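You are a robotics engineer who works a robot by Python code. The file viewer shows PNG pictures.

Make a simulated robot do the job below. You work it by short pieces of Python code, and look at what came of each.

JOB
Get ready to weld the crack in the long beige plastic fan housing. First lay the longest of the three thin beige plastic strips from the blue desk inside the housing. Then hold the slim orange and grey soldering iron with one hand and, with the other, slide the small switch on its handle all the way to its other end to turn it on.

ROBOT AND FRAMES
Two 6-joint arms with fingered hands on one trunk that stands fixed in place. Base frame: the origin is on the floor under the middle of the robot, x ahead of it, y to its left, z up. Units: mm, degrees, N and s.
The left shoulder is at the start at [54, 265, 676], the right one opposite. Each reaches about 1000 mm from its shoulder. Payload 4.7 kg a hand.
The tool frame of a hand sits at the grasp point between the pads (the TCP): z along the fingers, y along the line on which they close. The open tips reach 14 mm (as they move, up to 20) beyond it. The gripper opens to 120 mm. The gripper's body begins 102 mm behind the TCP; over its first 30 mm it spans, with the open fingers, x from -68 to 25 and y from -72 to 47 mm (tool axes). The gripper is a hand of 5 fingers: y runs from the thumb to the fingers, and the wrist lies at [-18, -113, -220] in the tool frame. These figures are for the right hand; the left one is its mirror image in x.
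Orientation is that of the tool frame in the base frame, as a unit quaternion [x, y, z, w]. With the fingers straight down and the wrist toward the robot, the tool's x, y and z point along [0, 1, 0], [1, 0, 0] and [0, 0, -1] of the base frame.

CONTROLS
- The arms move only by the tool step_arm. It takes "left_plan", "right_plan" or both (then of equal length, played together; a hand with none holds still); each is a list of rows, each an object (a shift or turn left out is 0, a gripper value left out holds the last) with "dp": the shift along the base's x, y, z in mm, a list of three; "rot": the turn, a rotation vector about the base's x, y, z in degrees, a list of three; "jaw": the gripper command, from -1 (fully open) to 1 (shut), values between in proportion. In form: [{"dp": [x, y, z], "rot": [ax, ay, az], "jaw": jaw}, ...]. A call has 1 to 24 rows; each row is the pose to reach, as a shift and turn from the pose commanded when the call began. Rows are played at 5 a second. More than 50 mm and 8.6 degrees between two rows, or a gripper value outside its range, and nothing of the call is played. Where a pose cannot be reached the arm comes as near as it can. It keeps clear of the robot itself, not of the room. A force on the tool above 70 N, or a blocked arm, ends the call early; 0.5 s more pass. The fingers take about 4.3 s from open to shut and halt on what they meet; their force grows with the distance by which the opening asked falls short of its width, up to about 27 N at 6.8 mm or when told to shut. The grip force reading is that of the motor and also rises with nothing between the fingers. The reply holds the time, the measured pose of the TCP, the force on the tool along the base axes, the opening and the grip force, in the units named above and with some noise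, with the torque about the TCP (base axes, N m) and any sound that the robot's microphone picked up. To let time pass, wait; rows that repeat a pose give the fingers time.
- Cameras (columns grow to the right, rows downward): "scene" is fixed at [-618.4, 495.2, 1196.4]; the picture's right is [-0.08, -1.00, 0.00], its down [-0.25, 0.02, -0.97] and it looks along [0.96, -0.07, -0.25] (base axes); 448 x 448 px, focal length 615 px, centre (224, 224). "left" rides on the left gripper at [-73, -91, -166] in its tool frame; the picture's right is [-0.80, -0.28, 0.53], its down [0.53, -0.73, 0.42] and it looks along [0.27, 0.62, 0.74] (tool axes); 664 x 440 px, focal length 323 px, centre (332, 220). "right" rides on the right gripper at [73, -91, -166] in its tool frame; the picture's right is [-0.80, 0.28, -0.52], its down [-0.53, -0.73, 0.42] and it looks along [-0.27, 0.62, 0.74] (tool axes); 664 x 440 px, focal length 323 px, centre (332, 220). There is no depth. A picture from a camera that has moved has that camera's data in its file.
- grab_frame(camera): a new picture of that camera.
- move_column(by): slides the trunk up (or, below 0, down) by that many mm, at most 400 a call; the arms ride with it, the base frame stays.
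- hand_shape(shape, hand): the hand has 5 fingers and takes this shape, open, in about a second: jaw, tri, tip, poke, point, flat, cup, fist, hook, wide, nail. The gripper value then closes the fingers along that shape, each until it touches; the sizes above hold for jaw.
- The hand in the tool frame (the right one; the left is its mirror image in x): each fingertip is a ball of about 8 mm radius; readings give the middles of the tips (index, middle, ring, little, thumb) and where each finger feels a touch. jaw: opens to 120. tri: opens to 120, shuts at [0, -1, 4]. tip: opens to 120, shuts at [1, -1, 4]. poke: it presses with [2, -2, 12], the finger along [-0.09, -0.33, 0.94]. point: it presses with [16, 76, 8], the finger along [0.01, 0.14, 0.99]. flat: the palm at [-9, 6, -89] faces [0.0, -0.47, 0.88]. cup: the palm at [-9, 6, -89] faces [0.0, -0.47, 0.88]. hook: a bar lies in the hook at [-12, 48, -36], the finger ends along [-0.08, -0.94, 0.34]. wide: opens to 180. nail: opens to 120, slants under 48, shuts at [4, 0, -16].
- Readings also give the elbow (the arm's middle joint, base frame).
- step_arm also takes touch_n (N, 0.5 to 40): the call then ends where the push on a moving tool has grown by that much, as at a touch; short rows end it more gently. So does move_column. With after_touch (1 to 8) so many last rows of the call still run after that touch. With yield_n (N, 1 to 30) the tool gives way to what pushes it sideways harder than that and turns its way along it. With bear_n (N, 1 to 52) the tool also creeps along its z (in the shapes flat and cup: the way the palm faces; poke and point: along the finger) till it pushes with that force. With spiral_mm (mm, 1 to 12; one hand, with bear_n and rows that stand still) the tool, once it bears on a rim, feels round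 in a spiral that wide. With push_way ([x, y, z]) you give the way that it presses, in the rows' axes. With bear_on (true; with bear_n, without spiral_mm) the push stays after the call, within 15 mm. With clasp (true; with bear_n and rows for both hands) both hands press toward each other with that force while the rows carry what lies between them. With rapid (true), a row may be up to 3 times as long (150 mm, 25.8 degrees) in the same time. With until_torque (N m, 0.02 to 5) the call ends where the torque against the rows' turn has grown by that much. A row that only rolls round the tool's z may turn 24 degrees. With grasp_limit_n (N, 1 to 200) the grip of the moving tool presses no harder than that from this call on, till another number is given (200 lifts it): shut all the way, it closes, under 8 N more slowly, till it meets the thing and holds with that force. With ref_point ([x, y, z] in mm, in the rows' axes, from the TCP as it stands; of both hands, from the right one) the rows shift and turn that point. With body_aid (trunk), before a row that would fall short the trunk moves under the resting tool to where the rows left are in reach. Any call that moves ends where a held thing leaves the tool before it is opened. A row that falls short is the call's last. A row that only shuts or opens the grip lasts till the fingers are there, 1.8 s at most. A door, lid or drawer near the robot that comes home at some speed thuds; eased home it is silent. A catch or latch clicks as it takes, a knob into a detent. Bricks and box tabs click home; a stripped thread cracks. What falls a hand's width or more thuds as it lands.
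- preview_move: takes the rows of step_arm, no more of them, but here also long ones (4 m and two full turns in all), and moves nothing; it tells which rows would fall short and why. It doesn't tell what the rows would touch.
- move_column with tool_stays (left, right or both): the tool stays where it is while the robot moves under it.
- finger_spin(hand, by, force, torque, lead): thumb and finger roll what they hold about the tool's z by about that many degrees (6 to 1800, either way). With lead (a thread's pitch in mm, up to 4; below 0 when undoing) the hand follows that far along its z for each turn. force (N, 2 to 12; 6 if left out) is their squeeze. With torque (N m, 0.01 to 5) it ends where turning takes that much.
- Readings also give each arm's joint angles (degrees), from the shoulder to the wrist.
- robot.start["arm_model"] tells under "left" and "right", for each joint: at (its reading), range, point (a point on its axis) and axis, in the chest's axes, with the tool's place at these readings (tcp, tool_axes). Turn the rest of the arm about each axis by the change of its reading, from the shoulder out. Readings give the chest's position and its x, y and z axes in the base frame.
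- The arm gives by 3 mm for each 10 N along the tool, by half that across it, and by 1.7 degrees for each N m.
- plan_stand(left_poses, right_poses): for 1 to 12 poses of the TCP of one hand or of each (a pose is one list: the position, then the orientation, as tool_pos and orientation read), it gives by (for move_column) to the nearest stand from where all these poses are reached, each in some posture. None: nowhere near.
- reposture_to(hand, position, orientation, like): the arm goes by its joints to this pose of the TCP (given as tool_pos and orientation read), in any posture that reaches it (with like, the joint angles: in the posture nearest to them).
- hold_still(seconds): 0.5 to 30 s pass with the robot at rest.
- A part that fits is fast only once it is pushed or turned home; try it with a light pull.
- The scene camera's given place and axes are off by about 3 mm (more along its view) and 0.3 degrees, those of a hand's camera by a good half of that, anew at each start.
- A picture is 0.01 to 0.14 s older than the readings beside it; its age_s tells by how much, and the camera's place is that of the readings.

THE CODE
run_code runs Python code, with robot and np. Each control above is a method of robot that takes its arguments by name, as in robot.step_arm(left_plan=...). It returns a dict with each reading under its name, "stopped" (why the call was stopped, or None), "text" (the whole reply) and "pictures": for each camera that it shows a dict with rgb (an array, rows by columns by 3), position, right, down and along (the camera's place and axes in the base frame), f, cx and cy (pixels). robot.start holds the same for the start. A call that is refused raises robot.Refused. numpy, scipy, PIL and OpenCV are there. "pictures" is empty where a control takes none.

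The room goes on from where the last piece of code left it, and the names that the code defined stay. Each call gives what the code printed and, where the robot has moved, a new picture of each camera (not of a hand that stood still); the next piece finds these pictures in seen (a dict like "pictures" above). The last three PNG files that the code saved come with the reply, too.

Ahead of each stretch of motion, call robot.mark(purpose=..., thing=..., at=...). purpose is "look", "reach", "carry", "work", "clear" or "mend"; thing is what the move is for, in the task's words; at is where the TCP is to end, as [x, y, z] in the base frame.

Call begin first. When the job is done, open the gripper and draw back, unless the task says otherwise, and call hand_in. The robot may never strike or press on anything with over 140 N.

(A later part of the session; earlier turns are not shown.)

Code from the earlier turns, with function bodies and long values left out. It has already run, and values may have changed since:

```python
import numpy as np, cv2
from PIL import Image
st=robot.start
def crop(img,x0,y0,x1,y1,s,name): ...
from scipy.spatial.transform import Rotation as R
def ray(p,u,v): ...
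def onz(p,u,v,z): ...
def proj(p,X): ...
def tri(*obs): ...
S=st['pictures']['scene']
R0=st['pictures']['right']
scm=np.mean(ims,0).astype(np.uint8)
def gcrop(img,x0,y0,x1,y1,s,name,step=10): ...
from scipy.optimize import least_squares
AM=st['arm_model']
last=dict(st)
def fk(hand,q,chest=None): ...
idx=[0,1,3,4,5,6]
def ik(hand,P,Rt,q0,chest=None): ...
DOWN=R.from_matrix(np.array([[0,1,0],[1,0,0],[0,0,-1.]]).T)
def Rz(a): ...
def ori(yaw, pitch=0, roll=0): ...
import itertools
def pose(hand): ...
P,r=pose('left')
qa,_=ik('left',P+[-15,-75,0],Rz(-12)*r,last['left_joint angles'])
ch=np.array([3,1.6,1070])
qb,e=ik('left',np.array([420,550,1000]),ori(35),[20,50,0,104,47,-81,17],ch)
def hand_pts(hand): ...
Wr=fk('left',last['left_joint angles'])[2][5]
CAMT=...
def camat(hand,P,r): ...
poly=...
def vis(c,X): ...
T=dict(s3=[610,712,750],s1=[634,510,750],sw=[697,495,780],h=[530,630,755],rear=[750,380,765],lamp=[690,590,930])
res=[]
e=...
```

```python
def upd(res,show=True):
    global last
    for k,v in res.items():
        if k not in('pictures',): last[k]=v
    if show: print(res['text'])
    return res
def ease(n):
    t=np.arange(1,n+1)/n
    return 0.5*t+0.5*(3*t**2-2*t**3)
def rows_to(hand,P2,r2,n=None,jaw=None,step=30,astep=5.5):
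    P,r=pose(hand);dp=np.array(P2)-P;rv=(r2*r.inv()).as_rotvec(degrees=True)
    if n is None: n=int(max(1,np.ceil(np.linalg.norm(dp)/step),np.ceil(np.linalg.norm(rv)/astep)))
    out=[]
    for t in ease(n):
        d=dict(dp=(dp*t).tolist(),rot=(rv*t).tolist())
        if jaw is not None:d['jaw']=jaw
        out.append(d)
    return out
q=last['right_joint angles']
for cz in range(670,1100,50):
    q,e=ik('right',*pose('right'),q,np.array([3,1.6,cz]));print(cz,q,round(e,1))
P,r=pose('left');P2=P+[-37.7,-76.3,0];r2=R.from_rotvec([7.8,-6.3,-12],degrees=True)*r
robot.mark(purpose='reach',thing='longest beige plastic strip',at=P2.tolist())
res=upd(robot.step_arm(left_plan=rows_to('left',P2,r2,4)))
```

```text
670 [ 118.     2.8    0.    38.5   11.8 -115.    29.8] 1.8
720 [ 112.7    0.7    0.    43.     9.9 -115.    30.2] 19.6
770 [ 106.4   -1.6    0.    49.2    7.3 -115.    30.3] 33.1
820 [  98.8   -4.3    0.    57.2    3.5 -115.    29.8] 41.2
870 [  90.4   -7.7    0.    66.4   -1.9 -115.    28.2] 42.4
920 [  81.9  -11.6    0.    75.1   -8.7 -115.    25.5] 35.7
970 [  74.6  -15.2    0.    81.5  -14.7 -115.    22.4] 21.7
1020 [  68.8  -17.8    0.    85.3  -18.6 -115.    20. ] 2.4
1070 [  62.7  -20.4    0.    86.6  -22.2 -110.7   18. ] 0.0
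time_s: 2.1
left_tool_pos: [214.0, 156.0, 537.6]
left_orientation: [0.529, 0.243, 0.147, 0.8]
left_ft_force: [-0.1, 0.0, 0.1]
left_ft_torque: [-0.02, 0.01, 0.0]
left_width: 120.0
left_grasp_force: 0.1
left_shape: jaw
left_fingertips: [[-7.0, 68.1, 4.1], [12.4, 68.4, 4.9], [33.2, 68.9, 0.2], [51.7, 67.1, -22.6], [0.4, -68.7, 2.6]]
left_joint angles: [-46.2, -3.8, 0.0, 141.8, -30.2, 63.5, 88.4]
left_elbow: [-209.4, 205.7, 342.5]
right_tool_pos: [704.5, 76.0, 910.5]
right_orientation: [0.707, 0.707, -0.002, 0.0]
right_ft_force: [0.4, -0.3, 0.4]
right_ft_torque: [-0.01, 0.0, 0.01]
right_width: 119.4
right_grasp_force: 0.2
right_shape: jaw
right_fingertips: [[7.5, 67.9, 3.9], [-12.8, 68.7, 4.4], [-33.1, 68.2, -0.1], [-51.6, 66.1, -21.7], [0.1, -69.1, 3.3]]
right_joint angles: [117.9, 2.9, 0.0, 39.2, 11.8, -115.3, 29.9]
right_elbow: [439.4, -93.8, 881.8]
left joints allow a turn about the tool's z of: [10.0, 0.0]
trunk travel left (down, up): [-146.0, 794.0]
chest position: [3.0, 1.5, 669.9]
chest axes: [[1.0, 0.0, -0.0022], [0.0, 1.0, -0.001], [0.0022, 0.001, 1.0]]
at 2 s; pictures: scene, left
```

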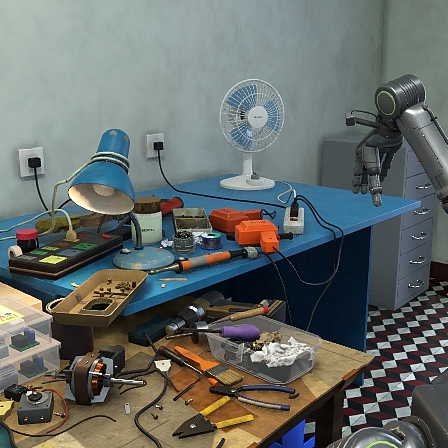

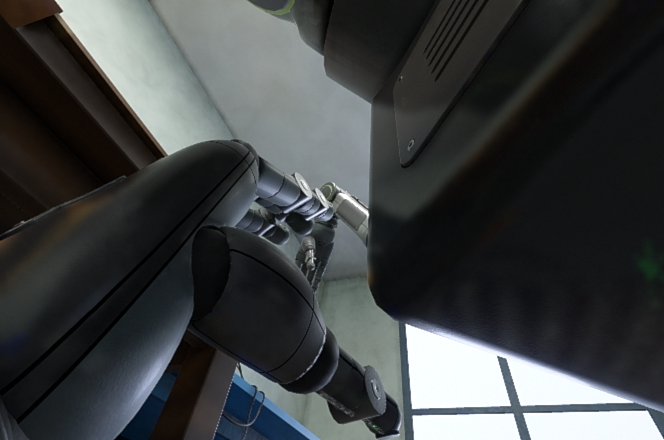

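```python
robot.mark(purpose='reach',thing='longest beige plastic strip',at=[214,156,938])
res=upd(robot.move_column(by=400))
```

```text
time_s: 7.8
left_tool_pos: [213.2, 157.1, 937.5]
left_orientation: [0.529, 0.243, 0.147, 0.8]
left_ft_force: [-0.6, -0.2, -0.2]
left_ft_torque: [0.01, 0.01, 0.0]
left_width: 120.0
left_grasp_force: 0.1
left_shape: jaw
left_fingertips: [[-7.0, 68.1, 4.1], [12.4, 68.4, 4.9], [33.2, 68.9, 0.2], [51.7, 67.1, -22.6], [0.4, -68.7, 2.6]]
left_joint angles: [-46.3, -3.8, 0.0, 141.8, -30.2, 63.6, 88.4]
left_elbow: [-210.8, 205.1, 746.9]
right_tool_pos: [705.4, 75.8, 1310.0]
right_orientation: [0.707, 0.707, -0.002, -0.001]
right_ft_force: [-0.2, -0.2, 0.2]
right_ft_torque: [0.01, 0.02, -0.01]
right_width: 119.4
right_grasp_force: 0.0
right_shape: jaw
right_fingertips: [[7.5, 67.9, 3.9], [-12.8, 68.7, 4.4], [-33.1, 68.2, -0.1], [-51.6, 66.1, -21.7], [0.1, -69.1, 3.3]]
right_joint angles: [117.7, 2.9, 0.0, 39.5, 11.8, -115.5, 29.9]
right_elbow: [439.8, -93.7, 1281.7]
trunk travel left (down, up): [-546.0, 394.0]
chest position: [3.8, 1.1, 1068.9]
chest axes: [[1.0, 0.0, -0.0022], [0.0, 1.0, -0.001], [0.0022, 0.001, 1.0]]
at 8 s; pictures: scene, right, left
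```

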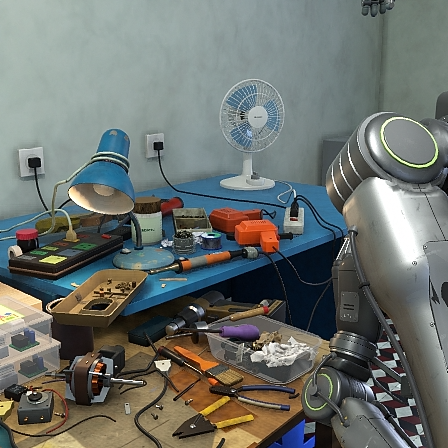

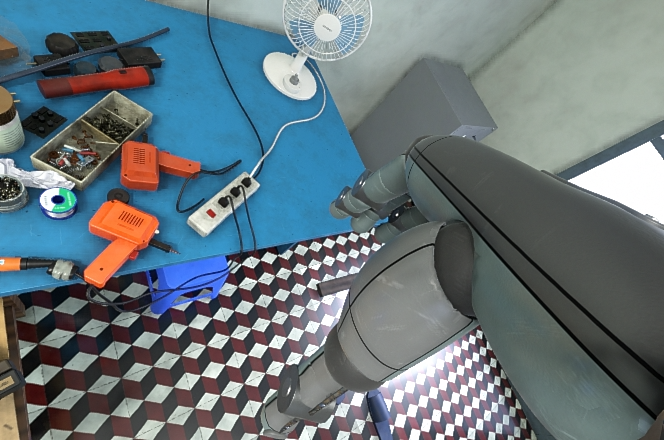

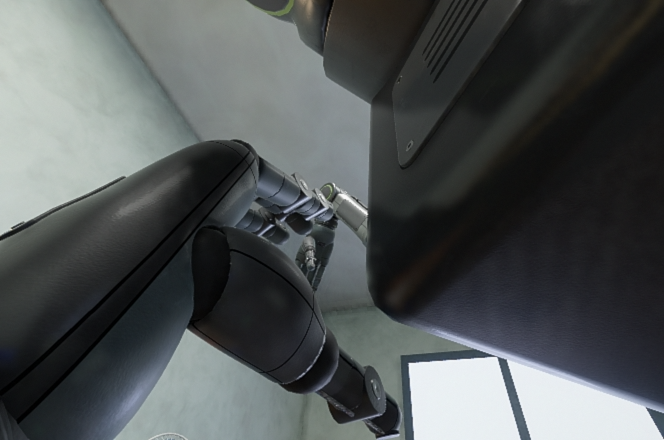

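```python
R1=seen['right']
gcrop(R1['rgb'],0,180,200,320,6,'a.png')
print('screw',tri((R0,102,131),(R1,99.5,271)), tri((R0,270,129),(R1,203,237)), tri((R0,281,91),(R1,211,213.5)))
print('handle end',tri((S,229,254),(R1,21,264)))
polyR=poly.copy();polyR[:,0]=664-polyR[:,0]
def visR(c,X):
    u,v=proj(c,X)
    if (np.array(X)-c['position'])@c['along']<0: return -999
    return min(-cv2.pointPolygonTest(polyR,(float(u),float(v)),True),u,v,664-u,440-v)
res=[]
T['h']=[500,640,755]
for x,y,z,yaw,pi,ro in itertools.product((560,620,680),(220,280,340),(1000,1080,1160),(30,40,50,60),(0,10,20),(10,20,30)):
    p=np.array([x,y,z]);rr=ori(yaw,pi,ro);c=camat('right',p,rr)
    m=min(visR(c,X) for X in T.values())
    if m<20: continue
    d=c['position']-T['s3'];el=np.degrees(np.arcsin(d[2]/np.linalg.norm(d)))
    res.append((round(np.degrees((rr*ori(28,10,20).inv()).magnitude())-el*1.5),x,y,z,yaw,pi,ro,round(el),round(m)))
res.sort();n=0
for t in res:
    q,e=ik('right',np.array(t[1:4]),ori(*t[4:7]),last['right_joint angles'])
    if e<1:
        print(t,q,camat('right',np.array(t[1:4]),ori(*t[4:7]))['position']);n+=1
        if n>12:break
```

```text
screw (array([789.4, 276.6, 795.2]), [1.2, 1.2]) (array([967.2, 165.6, 747.3]), [0.7, 0.7]) (array([1015.4,  181. ,  775. ]), [0.3, 0.3])
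handle end (array([750.5, 381.6, 767.1]), [1.4, 1.4])
(-73, 620, 280, 1160, 30, 10, 20, 50, 34) [  91.6  -16.8    0.    75.6   19.6 -103.9   35.4] [ 508.4  236.4 1323.7]
(-71, 560, 280, 1160, 30, 10, 20, 49, 31) [  89.7  -21.5    0.    86.1   15.5 -112.5   37.9] [ 448.4  236.4 1323.7]
(-70, 620, 340, 1160, 30, 0, 10, 56, 49) [109.9 -17.2   0.   42.6  24.  -96.4  30.4] [ 519.7  331.8 1336.2]
(-68, 560, 340, 1160, 30, 0, 10, 55, 38) [ 105.2  -21.3    0.    58.4   20.1 -107.3   35.3] [ 459.7  331.8 1336.2]
(-68, 620, 220, 1160, 30, 10, 20, 46, 38) [  87.7  -12.7    0.    84.8   23.1 -110.3   34.9] [ 508.4  176.4 1323.7]
(-67, 680, 280, 1160, 30, 0, 20, 52, 51) [102.7  -9.7   0.   46.3  32.9 -94.   28.8] [ 595.3  244.7 1341. ]
(-66, 620, 280, 1080, 30, 10, 20, 45, 36) [  80.2  -23.     0.    82.3   10.8 -103.    29.3] [ 508.4  236.4 1243.7]
(-66, 620, 280, 1160, 30, 0, 20, 51, 45) [  97.5  -13.4    0.    63.5   29.5 -104.8   35.4] [ 535.3  244.7 1341. ]
(-66, 680, 340, 1080, 30, 0, 20, 51, 23) [ 99.9 -16.5   0.   40.3  27.2 -84.7  28. ] [ 595.3  304.7 1261. ]
(-65, 560, 280, 1160, 30, 0, 20, 51, 29) [  94.7  -17.5    0.    75.9   26.8 -113.6   40.5] [ 475.3  244.7 1341. ]
(-64, 620, 280, 1160, 30, 0, 10, 53, 41) [ 101.4  -15.1    0.    59.4   22.5 -107.3   29.6] [ 519.7  271.8 1336.2]
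(-64, 620, 340, 1080, 30, 0, 10, 52, 42) [ 97.2 -22.7   0.   54.3  14.6 -98.5  28.8] [ 519.7  331.8 1256.2]
(-64, 620, 340, 1160, 40, 10, 10, 53, 23) [100.7 -18.6   0.   58.4  21.7 -94.9  23.5] [ 499.5  299.3 1318.1]
at 8 s; pictures: a.png
```

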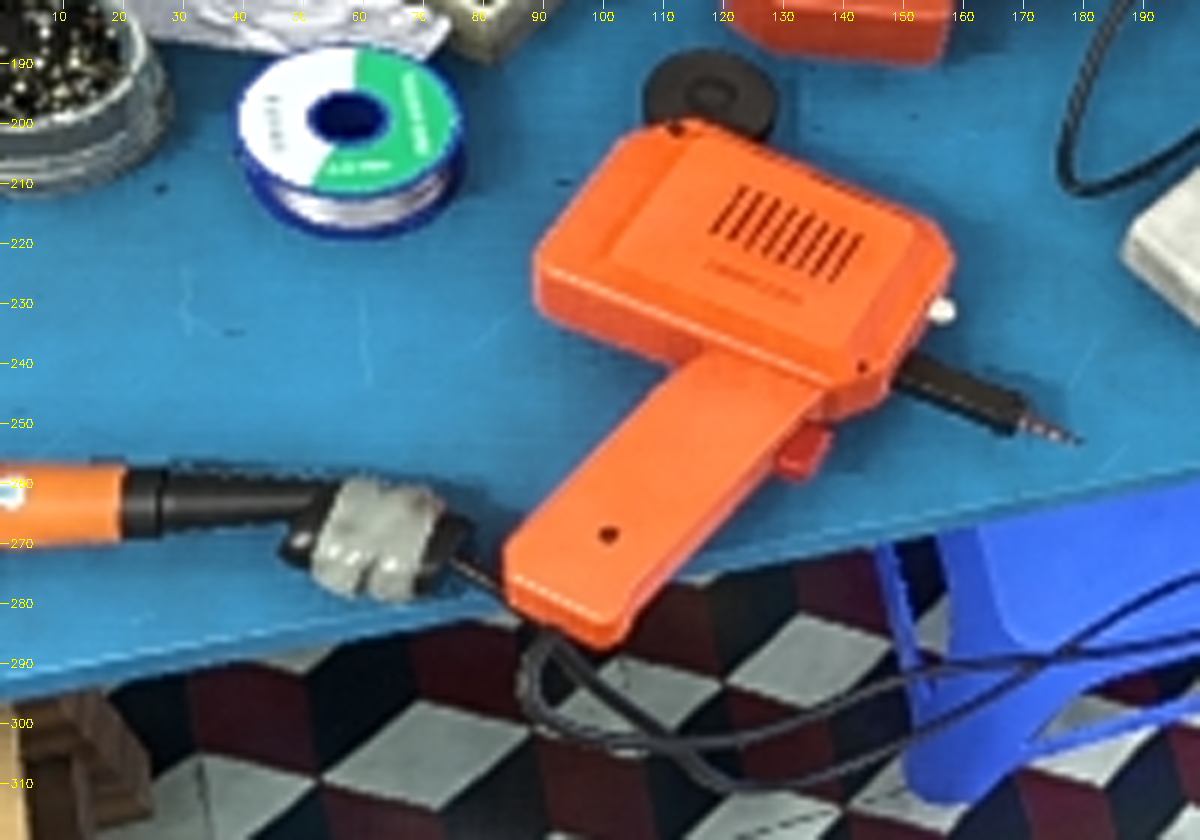

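```python
P2=np.array([650,315,1130.]);r2=ori(30,4,17)
print(ik('right',P2,r2,last['right_joint angles']),{k:round(visR(camat('right',P2,r2),X)) for k,X in T.items()})
rows=rows_to('right',P2,r2,11)
pv=robot.preview_move(right_plan=rows)['text'];print(pv)
if pv.startswith('every row'):
    robot.mark(purpose='reach',thing='soldering iron',at=P2.tolist())
    res=upd(robot.step_arm(right_plan=rows))
```

```text
(array([ 97.6, -16.6,   0. ,  56.6,  22.2, -95.9,  31.3]), 1.7874653674358528e-13) {'s3': 103, 's1': 124, 'sw': 110, 'h': 44, 'rear': 37, 'lamp': 153}
right hand would fall short: row 4, 5, 6, 7, 8, 9, 10, 11 (row 4: the arm would meet the robot's body; short by 30.0 mm and 3.0 degrees; no clear posture reaches the last pose from here; with body_aid the robot looks for a place from which the rows are in reach)
right fingertips at the last pose, as now bent (base frame): [[705.0, 353.0, 1135.0], [714.0, 337.0, 1128.0], [725.0, 319.0, 1127.0], [734.0, 297.0, 1142.0], [588.0, 281.0, 1124.0]]
at 8 s; pictures: scene
```

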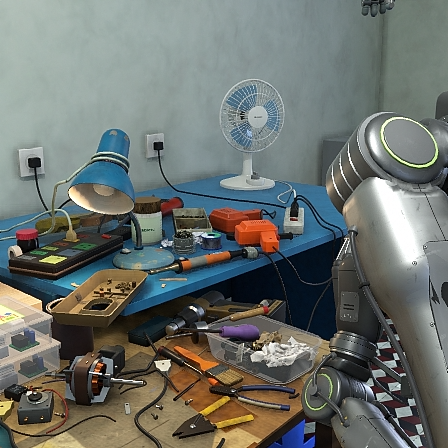

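```python
def pv_to(hand,P2,r2):
    P,r=pose(hand)
    return robot.preview_move(**{hand+'_plan':[dict(dp=(np.array(P2)-P).tolist(),rot=(r2*r.inv()).as_rotvec(degrees=True).tolist())]})['text'].split('\n')[0]
for j1 in (50,70,85,100,115):
    for j2 in (0,-4,-8,-14,-20):
        q=[j1,j2,0,35,15,-70,25];p,rr,pts,_=fk('right',q)
        t=pv_to('right',p,rr)
        print(j1,j2,p,pts[5],t[:150])
        if not t.startswith('every'):break
for p,rr in [([742,400,770],ori(25,10,22)),([742,400,770],ori(35,25,30)),([742,400,770],ori(25,10,50)),([697,495,785],ori(80,50,0))]:
    print(robot.plan_stand(right_poses=[list(p)+rr.as_quat().tolist()])['text'])
```

```text
50 0 [742.9 -73.5 500.9] [ 735.  -148.7  737.6] right hand would fall short: row 1 (row 1: joint 5 at its end (1 is at the shoulder); short by 821.0 mm and 34.0 degrees; another posture of the arm r
70 0 [876.2   3.3 749.3] [799.1 -76.3 971.7] right hand would fall short: row 1 (row 1: joint 5 at its end (1 is at the shoulder); short by 578.0 mm and 18.0 degrees; another posture of the arm r
85 0 [913.1  67.2 956.1] [ 789.7  -20.2 1153.3] every row is in reach
85 -4 [886.6 121.6 941.8] [ 773.4   25.1 1140.8] every row is in reach
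85 -8 [856.3 174.2 928.3] [ 753.9   69.3 1128.9] every row is in reach
85 -14 [804.  249.1 909.9] [ 718.8  133.  1112.5] right hand would fall short: row 1 (row 1: the arm would meet the robot's body; short by 107.0 mm and 6.0 degrees; no clear posture reaches the last p
100 0 [ 892.7  131.8 1165.1] [ 731.4   33.3 1326.4] every row is in reach
100 -4 [ 866.5  184.1 1144.1] [ 715.3   77.3 1309.8] every row is in reach
100 -8 [ 836.5  234.4 1123. ] [ 696.   120.  1293.1] right hand would fall short: row 1 (row 1: the arm would meet the robot's body; short by 42.0 mm and 4.0 degrees; no clear posture reaches the last po
115 0 [ 816.3  192.6 1361.8] [ 628.2   80.5 1479.2] right hand would fall short: row 1 (row 1: the arm would meet the robot's body; short by 29.0 mm and 7.0 degrees; the last pose is in reach with the t
by: None
by: None
by: None
by: None
at 8 s; pictures: scene
```

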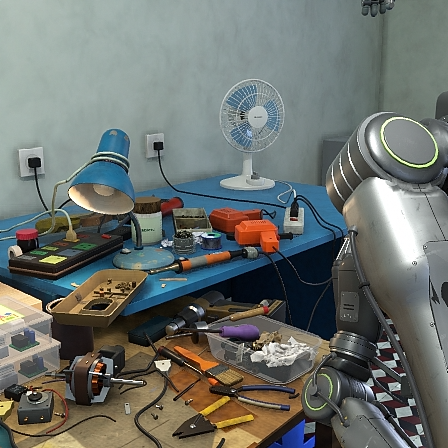

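```python
for w,o in [((600,-10,1300),(70,10,0)),((620,20,1300),(70,5,0)),((620,10,1260),(70,5,0)),((640,40,1330),(65,0,0)),((600,-10,1220),(70,5,0))]:
    rr=ori(*o);p=np.array(w)+rr.apply([18,113,220]);c=camat('right',p,rr)
    print(p,ik('right',p,rr,last['right_joint angles']),c['position'],{k:round(visR(c,X)) for k,X in T.items()})
    print(pv_to('right',p,rr))
```

```text
[ 634.2  136.6 1103. ] (array([  80.9,   -4. ,    0. ,   85. ,   46.9, -110.4,   -7.1]), 3.540598717089929e-13) [ 525.1   50.3 1250.6] {'s3': 122, 's1': 118, 'sw': 81, 'h': 119, 'rear': 73, 'lamp': 104}
right hand would fall short: row 1 (row 1: joint 5 at its end (1 is at the shoulder); short by 224.0 mm and 70.0 degrees; another posture of the arm reaches the last pose; with body_aid the robot looks for a place from which the rows are in reach)
[ 648.1  150.  1090.7] (array([  83.5,   -5.6,    0. ,   77.2,   43.7, -110.7,  -10.5]), 3.802414734281882e-13) [ 543.6   76.1 1248.1] {'s3': 99, 's1': 117, 'sw': 81, 'h': 95, 'rear': 60, 'lamp': 87}
right hand would fall short: row 1 (row 1: joint 5 at its end (1 is at the shoulder); short by 235.0 mm and 69.0 degrees; another posture of the arm reaches the last pose; with body_aid the robot looks for a place from which the rows are in reach)
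[ 648.1  140.  1050.7] (array([  78. ,   -6.9,    0. ,   81.5,   41.2, -111.5,  -12.5]), 6.815743722642345e-11) [ 543.6   66.1 1208.1] {'s3': 82, 's1': 118, 'sw': 82, 'h': 76, 'rear': 46, 'lamp': 66}
right hand would fall short: row 1 (row 1: joint 5 at its end (1 is at the shoulder); short by 270.0 mm and 69.0 degrees; another posture of the arm reaches the last pose; with body_aid the robot looks for a place from which the rows are in reach)
[ 671.4  150.  1110. ] (array([  89.8,   -4.4,    0. ,   66.8,   40.6, -110.4,   -9.9]), 3.6617340020532824e-13) [ 566.8   98.4 1276. ] {'s3': 72, 's1': 144, 'sw': 108, 'h': 72, 'rear': 69, 'lamp': 59}
right hand would fall short: row 1 (row 1: joint 5 at its end (1 is at the shoulder); short by 208.0 mm and 62.0 degrees; another posture of the arm reaches the last pose; with body_aid the robot looks for a place from which the rows are in reach)
[ 628.1  120.  1010.7] (array([  71. ,   -8.7,    0. ,   90.2,   39. , -115. ,  -13.3]), 0.5299210146866542) [ 523.6   46.1 1168.1] {'s3': 67, 's1': 113, 'sw': 79, 'h': 58, 'rear': 24, 'lamp': 45}
right hand would fall short: row 1 (row 1: joint 5 at its end (1 is at the shoulder); short by 310.0 mm and 69.0 degrees; another posture of the arm reaches the last pose; with body_aid the robot looks for a place from which the rows are in reach)
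at 8 s; pictures: scene
```

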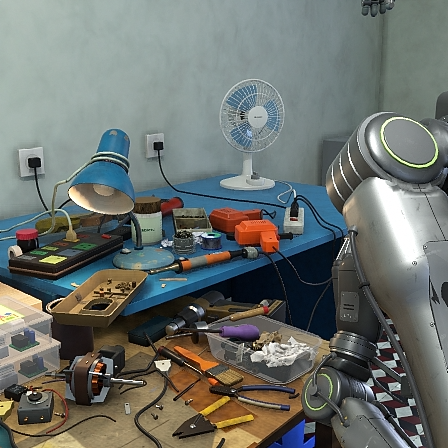

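```python
def rows_joint(hand,P2,r2,n,jaw=None,q2=None,bump=None):
    P,r=pose(hand);q1=np.array(last[hand+'_joint angles'])
    if q2 is None:
        q2,e=ik(hand,np.array(P2),r2,q1)
        assert e<1,(q2,e)
    p0,r0,_,_=fk(hand,q1);off=P-p0;ro=(r*r0.inv()).as_rotvec()
    out=[]
    for t in ease(n):
        q=q1+(q2-q1)*t
        if bump is not None:q=q+np.array(bump)*np.sin(np.pi*t)
        p,rr,_,_=fk(hand,q);p=p+off*(1-t);rr=R.from_rotvec(ro*(1-t))*rr
        d=dict(dp=(p-P).tolist(),rot=(rr*r.inv()).as_rotvec(degrees=True).tolist())
        if jaw is not None:d['jaw']=jaw
        out.append(d)
    return out
def maxstep(rows):
    p=np.array([[0,0,0]]+[x['dp'] for x in rows]);r=R.from_rotvec([[0,0,0]]+[x.get('rot',[0,0,0]) for x in rows],degrees=True)
    return np.linalg.norm(np.diff(p,axis=0),axis=1).max().round(1),np.degrees((r[1:]*r[:-1].inv()).magnitude()).max().round(1)
r2=ori(68,15,0);P2=np.array([610,-20,1270])+r2.apply([18,113,220])
c=camat('right',P2,r2);print(P2,c['position'],{k:round(visR(c,X)) for k,X in T.items()})
rows=rows_joint('right',P2,r2,13);print(maxstep(rows))
pv=robot.preview_move(right_plan=rows)['text'];print(pv)
if pv.startswith('every row'):
    robot.mark(purpose='reach',thing='switch of the soldering iron',at=P2.tolist())
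    res=upd(robot.step_arm(right_plan=rows))
```

```text
[ 655.5  140.7 1086.7] [ 538.8   46.8 1223.5] {'s3': 131, 's1': 144, 'sw': 105, 'h': 120, 'rear': 97, 'lamp': 114}
(np.float64(24.0), np.float64(6.8))
every row is in reach
right fingertips at the last pose, as now bent (base frame): [[673.0, 204.0, 1102.0], [692.0, 197.0, 1101.0], [710.0, 189.0, 1106.0], [724.0, 175.0, 1127.0], [630.0, 78.0, 1067.0]]
time_s: 11.8
left_tool_pos: [213.0, 156.9, 938.0]
left_orientation: [0.529, 0.243, 0.147, 0.8]
left_ft_force: [-0.2, -0.4, -1.3]
left_ft_torque: [-0.02, 0.02, -0.01]
left_width: 120.0
left_grasp_force: 0.0
left_shape: jaw
left_fingertips: [[-7.0, 68.1, 4.1], [12.4, 68.4, 4.9], [33.2, 68.9, 0.2], [51.7, 67.1, -22.6], [0.4, -68.7, 2.6]]
left_joint angles: [-46.3, -3.8, 0.0, 141.9, -30.2, 63.5, 88.4]
left_elbow: [-210.8, 205.1, 746.9]
right_tool_pos: [653.9, 138.9, 1087.7]
right_orientation: [0.191, 0.973, 0.13, 0.026]
right_ft_force: [-0.8, 0.2, 0.9]
right_ft_torque: [-0.01, 0.0, -0.03]
right_width: 119.6
right_grasp_force: 0.1
right_shape: jaw
right_fingertips: [[7.5, 67.9, 3.9], [-12.8, 68.7, 4.4], [-33.1, 68.2, -0.1], [-51.6, 66.1, -21.7], [0.1, -69.1, 3.3]]
right_joint angles: [77.3, -4.0, 0.0, 86.7, 45.2, -104.7, -8.2]
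right_elbow: [486.4, -129.8, 987.0]
right joints allow a turn about the tool's z of: [40.0, -60.0]
trunk travel left (down, up): [-546.0, 394.0]
chest position: [3.8, 0.9, 1068.9]
chest axes: [[1.0, 0.0, -0.0023], [0.0, 1.0, -0.0008], [0.0023, 0.0008, 1.0]]
at 12 s; pictures: scene, right
```

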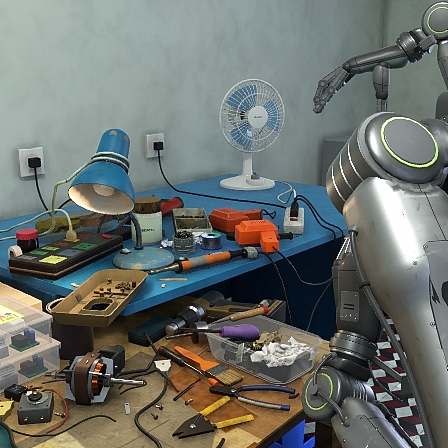

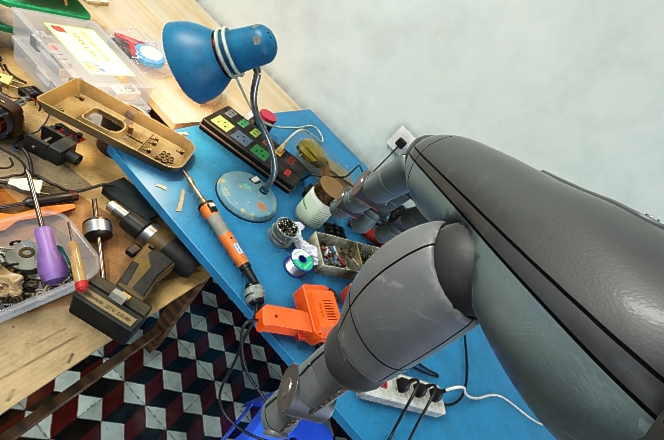

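```python
def avg(cam,n=6):
    ps=[robot.grab_frame(camera=cam)['pictures'][cam] for i in range(n)]
    p=dict(ps[-1]);p['rgb']=np.mean([q['rgb'].astype(float) for q in ps],0).astype(np.uint8)
    for k in('position','right','down','along'):p[k]=np.mean([q[k] for q in ps],0)
    return p
R2=avg('right')
gcrop(R2['rgb'],20,10,290,230,5,'a.png')
gcrop(R2['rgb'],140,115,280,315,6,'b.png')
def ortho(p,x0,x1,y0,y1,z,s,name,step=20):
    xs=np.arange(x1,x0,-1/s);ys=np.arange(y1,y0,-1/s)
    Y,X=np.meshgrid(ys,xs);D=np.stack([X,Y,np.full_like(X,z)],-1)-p['position']
    zz=D@p['along'];u=p['cx']+p['f']*(D@p['right'])/zz;v=p['cy']+p['f']*(D@p['down'])/zz
    c=cv2.remap(p['rgb'],u.astype(np.float32),v.astype(np.float32),cv2.INTER_CUBIC)
    for x in range((int(x0)//step+1)*step,int(x1),step):
        V=int((x1-x)*s);cv2.line(c,(0,V),(8,V),(255,255,0),1);cv2.putText(c,str(x),(10,V+4),0,0.4,(255,255,0),1)
        for y in range((int(y0)//step+1)*step,int(y1),step):
            cv2.circle(c,(int((y1-y)*s),V),1,(255,255,0),-1)
    for y in range((int(y0)//step+1)*step,int(y1),step):
        U=int((y1-y)*s);cv2.line(c,(U,0),(U,8),(255,255,0),1);cv2.putText(c,str(y),(U-12,20),0,0.4,(255,255,0),1)
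    Image.fromarray(c).save(name);return c
_=ortho(R2,480,860,280,780,750,2.5,'c.png')
```

```text
at 12 s; pictures: a.png, b.png, c.png
```

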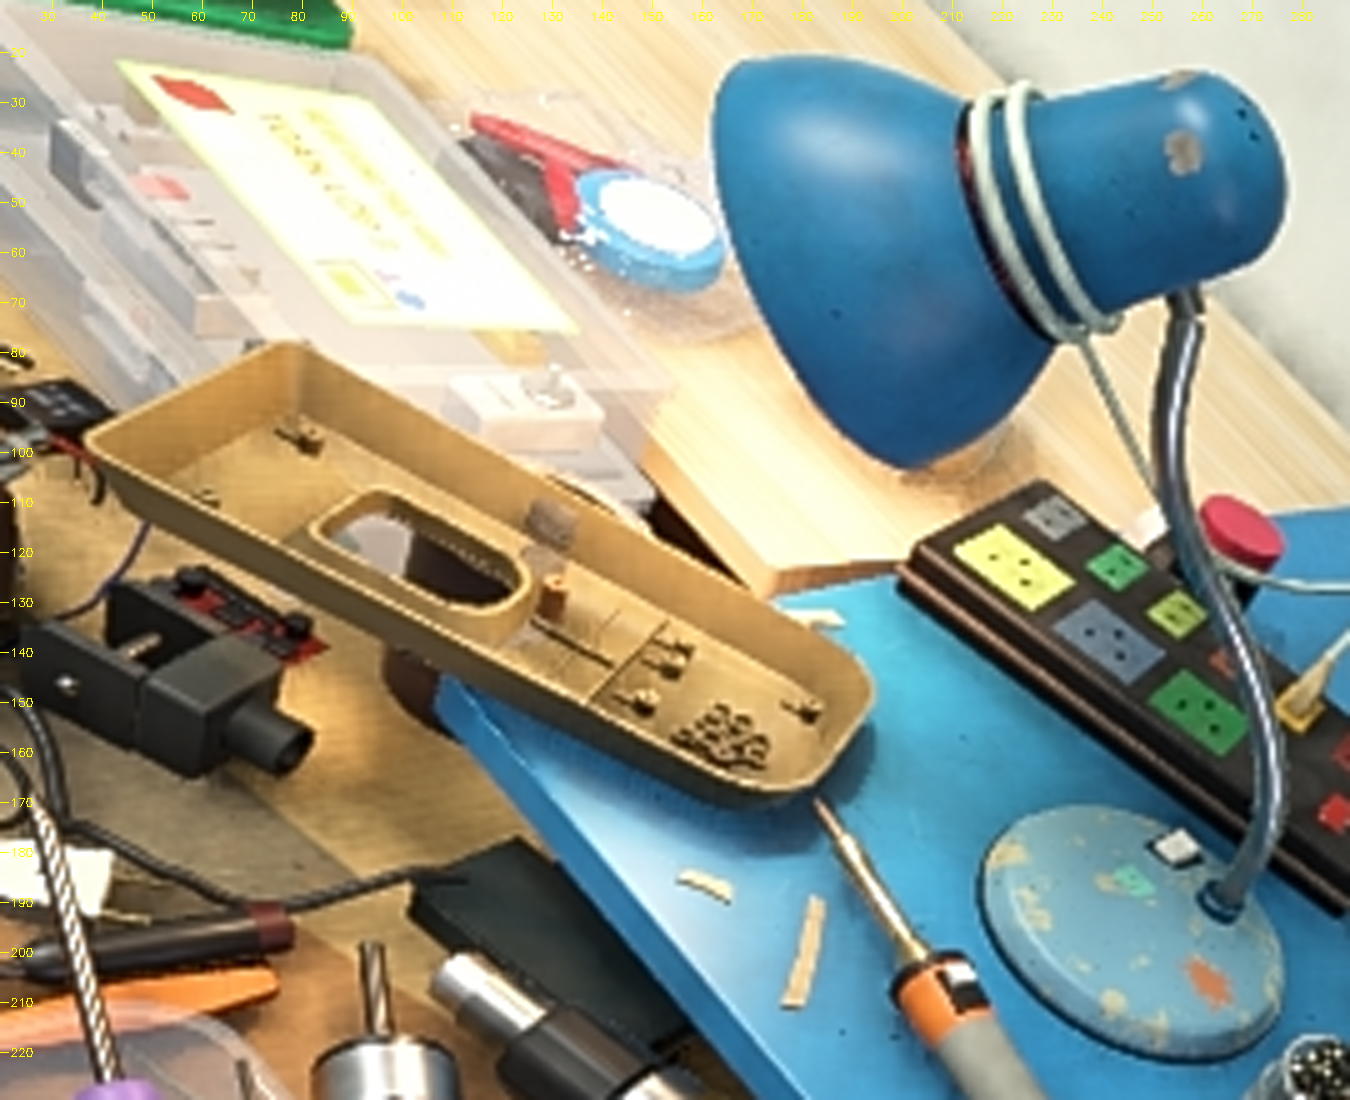

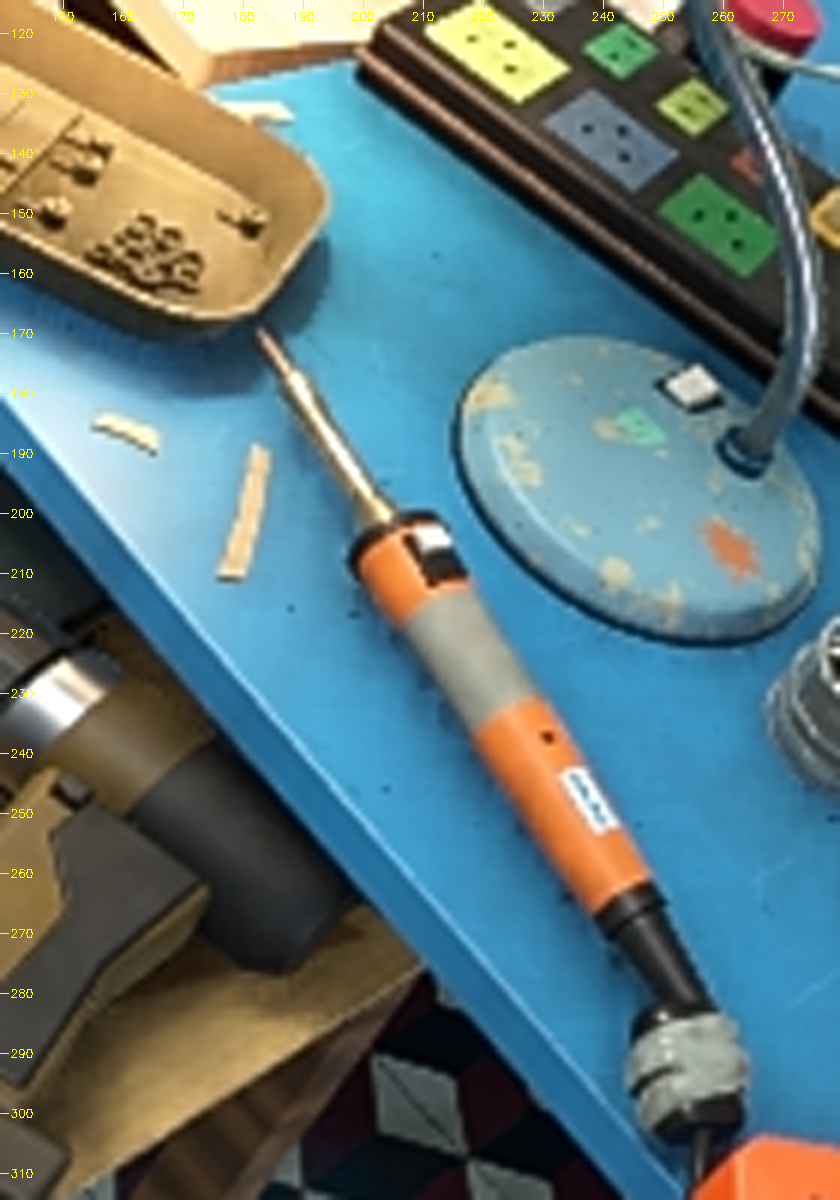

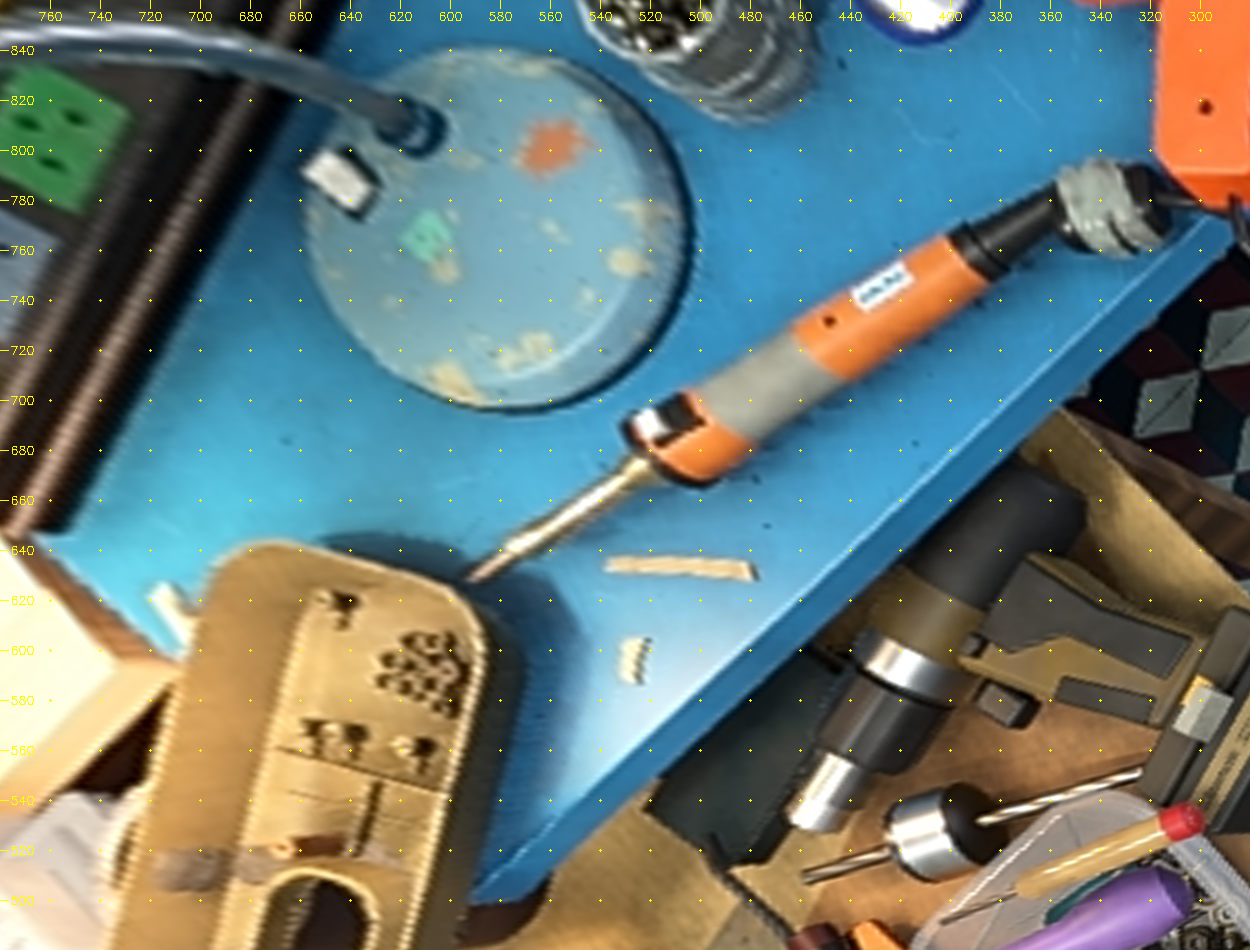

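```python
print('patch',tri((S,126,137),(R2,256,40)),tri((S,112.5,132),(R2,255,25)))
print('s1a',tri((S,159,279),(R2,183,189)),'s1b',tri((S,186.5,279),(R2,178,211)),'s2',tri((S,163.2,285),(R2,160.7,186.6)),'s3',tri((S,72.5,283),(R2,187.5,133)))
print('rim nr',tri((S,108.5,315.5),(R2,37,97)),'rim nl',tri((S,51,311.5),(R2,79,78)),'rim fr',tri((S,146.5,272),(R2,180,167)),'post',tri((S,101.5,291),(R2,130,126)))
print('switch',tri((S,181.3,257.7),(R2,211.3,204)),'dot',tri((S,208.7,253.7),(R2,230.8,237.3)),'collar',tri((S,176,266),(R2,203,201)))
# shade rim
rimS=[(67.5,192),(75,185),(90,182.5),(110,185),(127,194),(133.5,204),(128,211),(112,214),(90,210),(73,200)]
rimR=[(167,22),(162,35),(166,58),(178,83),(190,97),(200,103)]
def f(x):
    c=x[:3];n=np.array([np.cos(x[3])*np.cos(x[4]),np.sin(x[3])*np.cos(x[4]),np.sin(x[4])]);o=[]
    for p,l in((S,rimS),(R2,rimR)):
        a=np.cross(n,[0,0,1]);a/=np.linalg.norm(a);b=np.cross(n,a)
        th=np.linspace(0,2*np.pi,1500);X=c+x[5]*(np.outer(np.cos(th),a)+np.outer(np.sin(th),b));uv=proj(p,X).T
        for q in l:o.append(np.linalg.norm(uv-q,axis=1).min())
    f.X=X;return o
s=least_squares(f,[630,655,930,3,-0.9,68],diff_step=1e-3,x_scale=[10,10,10,.1,.1,10]);print(s.x,np.degrees(s.x[3:5]),s.fun,f.X.min(0),f.X.max(0),f.X[f.X[:,1].argmin()])
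RIM=f.X[::50].copy()
_=ortho(R2,330,680,540,780,753,3.5,'a.png')
Sm=dict(S);Sm['rgb']=scm
_=ortho(Sm,330,680,540,780,753,3.5,'b.png')
```

```text
patch (array([ 644.1,  598.4, 1050.2]), [2.9, 2.9]) (array([ 637.9,  624.4, 1061.1]), [3.0, 3.0])
s1a (array([634.6, 539.7, 749.6]), [1.1, 1.1]) s1b (array([632.3, 481. , 749. ]), [0.9, 0.9]) s2 (array([596.5, 529.6, 749.2]), [1.7, 1.7]) s3 (array([625.3, 721. , 748.8]), [1.1, 1.1])
rim nr (array([388.6, 620.6, 773.2]), [0.0, 0.0]) rim nl (array([418.9, 724.4, 770.8]), [0.7, 0.7]) rim fr (array([617.2, 566.4, 774.1]), [1.5, 1.5]) post (array([520.5, 646.8, 767.5]), [2.2, 2.2])
switch (array([680.6, 490.9, 781.3]), [1.4, 1.4]) dot (array([721.7, 428.2, 776.2]), [1.5, 1.5]) collar (array([668.4, 503.9, 767.7]), [0.1, 0.1])
[575.1 645.5 939.5   2.8  -0.9  65.6] [162.8 -49.5] [0.7 0.7 0.1 1.3 0.5 1.1 1.9 0.6 0.2 0.1 0.7 0.4 0.6 0.6 0.5 0.8] [523.6 581.1 896.9] [626.5 709.9 982.1] [567.2 581.1 929.7]
at 12 s; pictures: a.png, b.png
```

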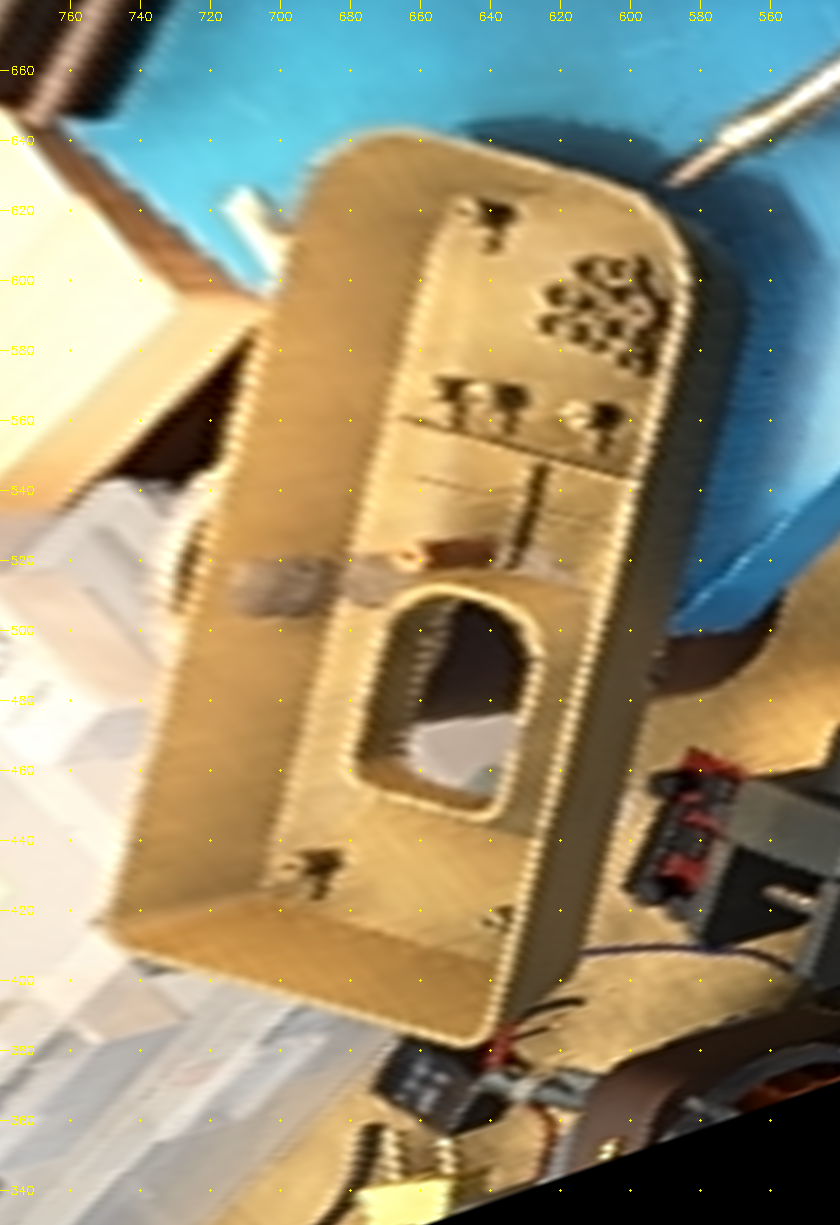

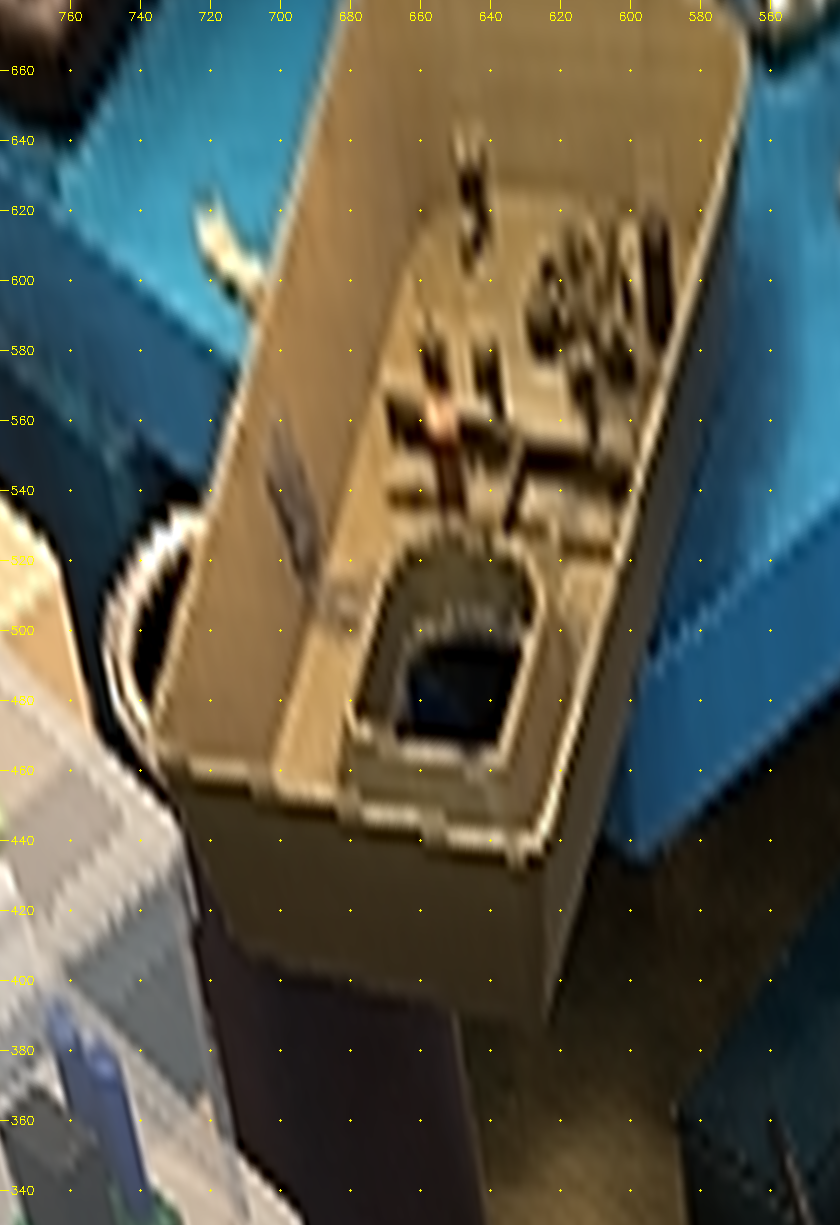

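```python
robot.mark(purpose='reach',thing='longest beige plastic strip',at=[625,490,800])
res=upd(robot.hand_shape(shape='nail',hand='left'))
P2=np.array([620,485,805.]);r2=ori(-2)
q2,e=ik('left',P2,r2,[20,50,0,104,47,-81,17]);print(q2,e)
def show_path(hand,rows):
    P,r=pose(hand);q=last[hand+'_joint angles']
    for x in rows:
        p=P+x['dp'];rr=R.from_rotvec(x.get('rot',[0,0,0]),degrees=True)*r
        q,e=ik(hand,p,rr,q);pts=fk(hand,q)[2];W=rr.apply(hand_pts(hand))+p
        print(p,'low',W[W[:,2].argmin()],'el',pts[3],'wr',pts[5],q,round(e))
rows=rows_joint('left',P2,r2,24,q2=q2);print(maxstep(rows));show_path('left',rows)
print(robot.preview_move(left_plan=rows)['text'])
```

```text
time_s: 12.7
left_tool_pos: [213.0, 157.0, 938.0]
left_orientation: [0.529, 0.243, 0.147, 0.8]
left_ft_force: [-0.7, -0.2, 0.5]
left_ft_torque: [0.01, -0.01, 0.03]
left_width: 114.3
left_grasp_force: 0.0
left_shape: nail
left_fingertips: [[-0.5, 67.0, 3.0], [11.2, -5.1, -49.5], [30.6, -8.8, -60.3], [44.7, -9.8, -67.5], [-0.4, -68.9, 2.4]]
left_joint angles: [-46.4, -3.8, 0.0, 141.9, -30.2, 63.5, 88.4]
left_elbow: [-210.8, 205.1, 746.9]
right_tool_pos: [653.8, 138.9, 1087.7]
right_orientation: [0.191, 0.973, 0.13, 0.026]
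right_ft_force: [-0.6, 1.0, -0.3]
right_ft_torque: [0.0, 0.03, 0.02]
right_width: 119.6
right_grasp_force: 0.0
right_shape: jaw
right_fingertips: [[7.5, 67.9, 3.9], [-12.8, 68.7, 4.4], [-33.1, 68.2, -0.1], [-51.6, 66.1, -21.7], [0.1, -69.1, 3.3]]
right_joint angles: [77.3, -4.0, 0.0, 86.7, 45.2, -104.8, -8.2]
right_elbow: [486.4, -129.8, 987.0]
trunk travel left (down, up): [-546.0, 394.0]
chest position: [3.8, 0.9, 1068.9]
chest axes: [[1.0, 0.0, -0.0023], [0.0, 1.0, -0.0009], [0.0023, 0.0009, 1.0]]
[ 22.6  55.9   0.  110.1  51.5 -86.8  21. ] 2.7713502503011936e-13
(np.float64(41.2), np.float64(7.2))
[228.5 168.3 935.5] low [ 74.9 233.4 790.8] el [-204.1  218.9  739.1] wr [113.9 295.9 755.8] [-44.9  -2.5   0.  141.  -28.3  60.1  86.8] 0
[247.7 181.5 931.7] low [ 88.  238.6 790.2] el [-195.7  233.9  731. ] wr [124.1 301.3 752.5] [-42.9  -0.8   0.  140.2 -26.   55.9  85. ] 0
[270.5 196.2 926.2] low [103.8 244.9 789.9] el [-185.2  251.1  722.2] wr [136.3 307.8 749.4] [-40.7   1.2   0.  139.1 -23.3  51.   82.8] 0
[296.8 211.7 918.7] low [122.1 252.2 789.9] el [-172.2  270.2  713.2] wr [150.6 315.2 746.6] [-38.2   3.3   0.  138.  -20.4  45.5  80.3] 0
[326.3 227.5 909.1] low [143.  260.3 790.3] el [-156.7  291.1  704.5] wr [166.8 323.5 744.5] [-35.4   5.7   0.  136.7 -17.1  39.5  77.7] 0
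[358.3 243.  897.3] low [264.1 336.7 785.9] el [-138.7  313.3  696.5] wr [185.  332.6 743.5] [-32.5   8.3   0.  135.4 -13.6  33.   74.8] 0
[392.3 257.9 883.3] low [286.9 348.8 779.9] el [-118.1  336.4  689.8] wr [204.9 342.5 743.9] [-29.3  11.    0.  133.9  -9.9  26.2  71.7] 0
[427.4 271.9 867.5] low [311.1 361.1 774.9] el [-95.3 360.2 684.7] wr [226.4 353.1 746. ] [-26.   13.9   0.  132.4  -6.   19.   68.5] 0
[462.4 284.9 850.3] low [336.1 373.5 771.2] el [-70.4 384.1 681.8] wr [249.3 364.2 750.2] [-22.6  16.8   0.  130.9  -2.   11.6  65.2] 0
[496.5 297.1 832.3] low [475.7 260.6 763.9] el [-43.9 408.  681.3] wr [273.2 375.7 756.8] [-19.1  19.9   0.  129.2   1.9   4.   62. ] 0
[528.4 308.9 814.3] low [501.1 275.3 746.8] el [-16.2 431.3 683.5] wr [297.8 387.5 765.9] [-15.5  23.    0.  127.6   6.7  -3.8  57.9] 0
[557.4 320.7 797.2] low [523.3 290.6 731.1] el [ 12.1 453.8 688.6] wr [322.6 399.5 777.6] [-12.   26.1   0.  126.   10.8 -11.6  54.6] 0
[582.7 332.9 781.7] low [541.8 306.9 717.7] el [ 40.4 475.2 696.5] wr [347.2 411.5 792.1] [ -8.4  29.2   0.  124.3  15.  -19.5  51.2] 0
[603.8 345.9 768.7] low [556.3 324.4 707.7] el [ 68.3 495.3 707.2] wr [371.2 423.2 809.1] [ -4.8  32.3   0.  122.7  19.2 -27.2  47.7] 0
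[620.4 359.8 758.9] low [566.7 343.  701.7] el [ 95.  513.9 720.3] wr [394.  434.7 828.4] [ -1.3  35.3   0.  121.1  23.3 -34.8  44.3] 0
[632.6 374.7 752.7] low [573.2 362.6 700. ] el [120.2 530.9 735.5] wr [415.2 445.7 849.7] [  2.1  38.2   0.  119.5  27.3 -42.3  41. ] 0
[640.4 390.2 750.2] low [576.1 382.7 702.8] el [143.5 546.2 752.3] wr [434.5 456.2 872.6] [  5.4  41.1   0.  118.   31.2 -49.4  37.8] 0
[644.3 406.1 751.6] low [575.9 402.9 709.8] el [164.4 559.8 770.1] wr [451.7 466.  896.5] [  8.5  43.8   0.  116.5  34.9 -56.3  34.7] 0
[644.9 421.9 756.2] low [573.  422.5 720.4] el [182.9 571.8 788.5] wr [466.5 475.  920.9] [ 11.5  46.4   0.  115.2  38.4 -62.7  31.8] 0
[642.6 437.2 763.7] low [568.2 441.2 733.8] el [198.8 582.1 806.9] wr [478.9 483.2 944.9] [ 14.2  48.8   0.  113.9  41.7 -68.7  29.1] 0
[638.2 451.5 773.3] low [562.  458.3 749.1] el [212.2 591.  824.5] wr [489.  490.6 968.1] [ 16.8  50.9   0.  112.7  44.7 -74.2  26.7] 0
[632.5 464.4 783.9] low [555.  473.7 765.1] el [223.2 598.3 840.9] wr [497.  497.  989.6] [ 19.   52.9   0.  111.7  47.3 -79.1  24.5] 0
[626.2 475.7 794.8] low [548.  486.9 780.8] el [231.9 604.3 855.6] wr [ 503.   502.5 1008.9] [ 20.9  54.5   0.  110.8  49.6 -83.3  22.6] 0
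[620. 485. 805.] low [699.3 464.2 793. ] el [238.6 609.  868.1] wr [ 507.3  506.9 1025.3] [ 22.6  55.9   0.  110.1  51.5 -86.8  21. ] 0
every row is in reach
left fingertips at the last pose, as now bent (base frame): [[687.0, 482.0, 801.0], [616.0, 496.0, 854.0], [611.0, 516.0, 864.0], [612.0, 530.0, 872.0], [551.0, 488.0, 802.0]]
at 13 s; pictures: scene, left
```

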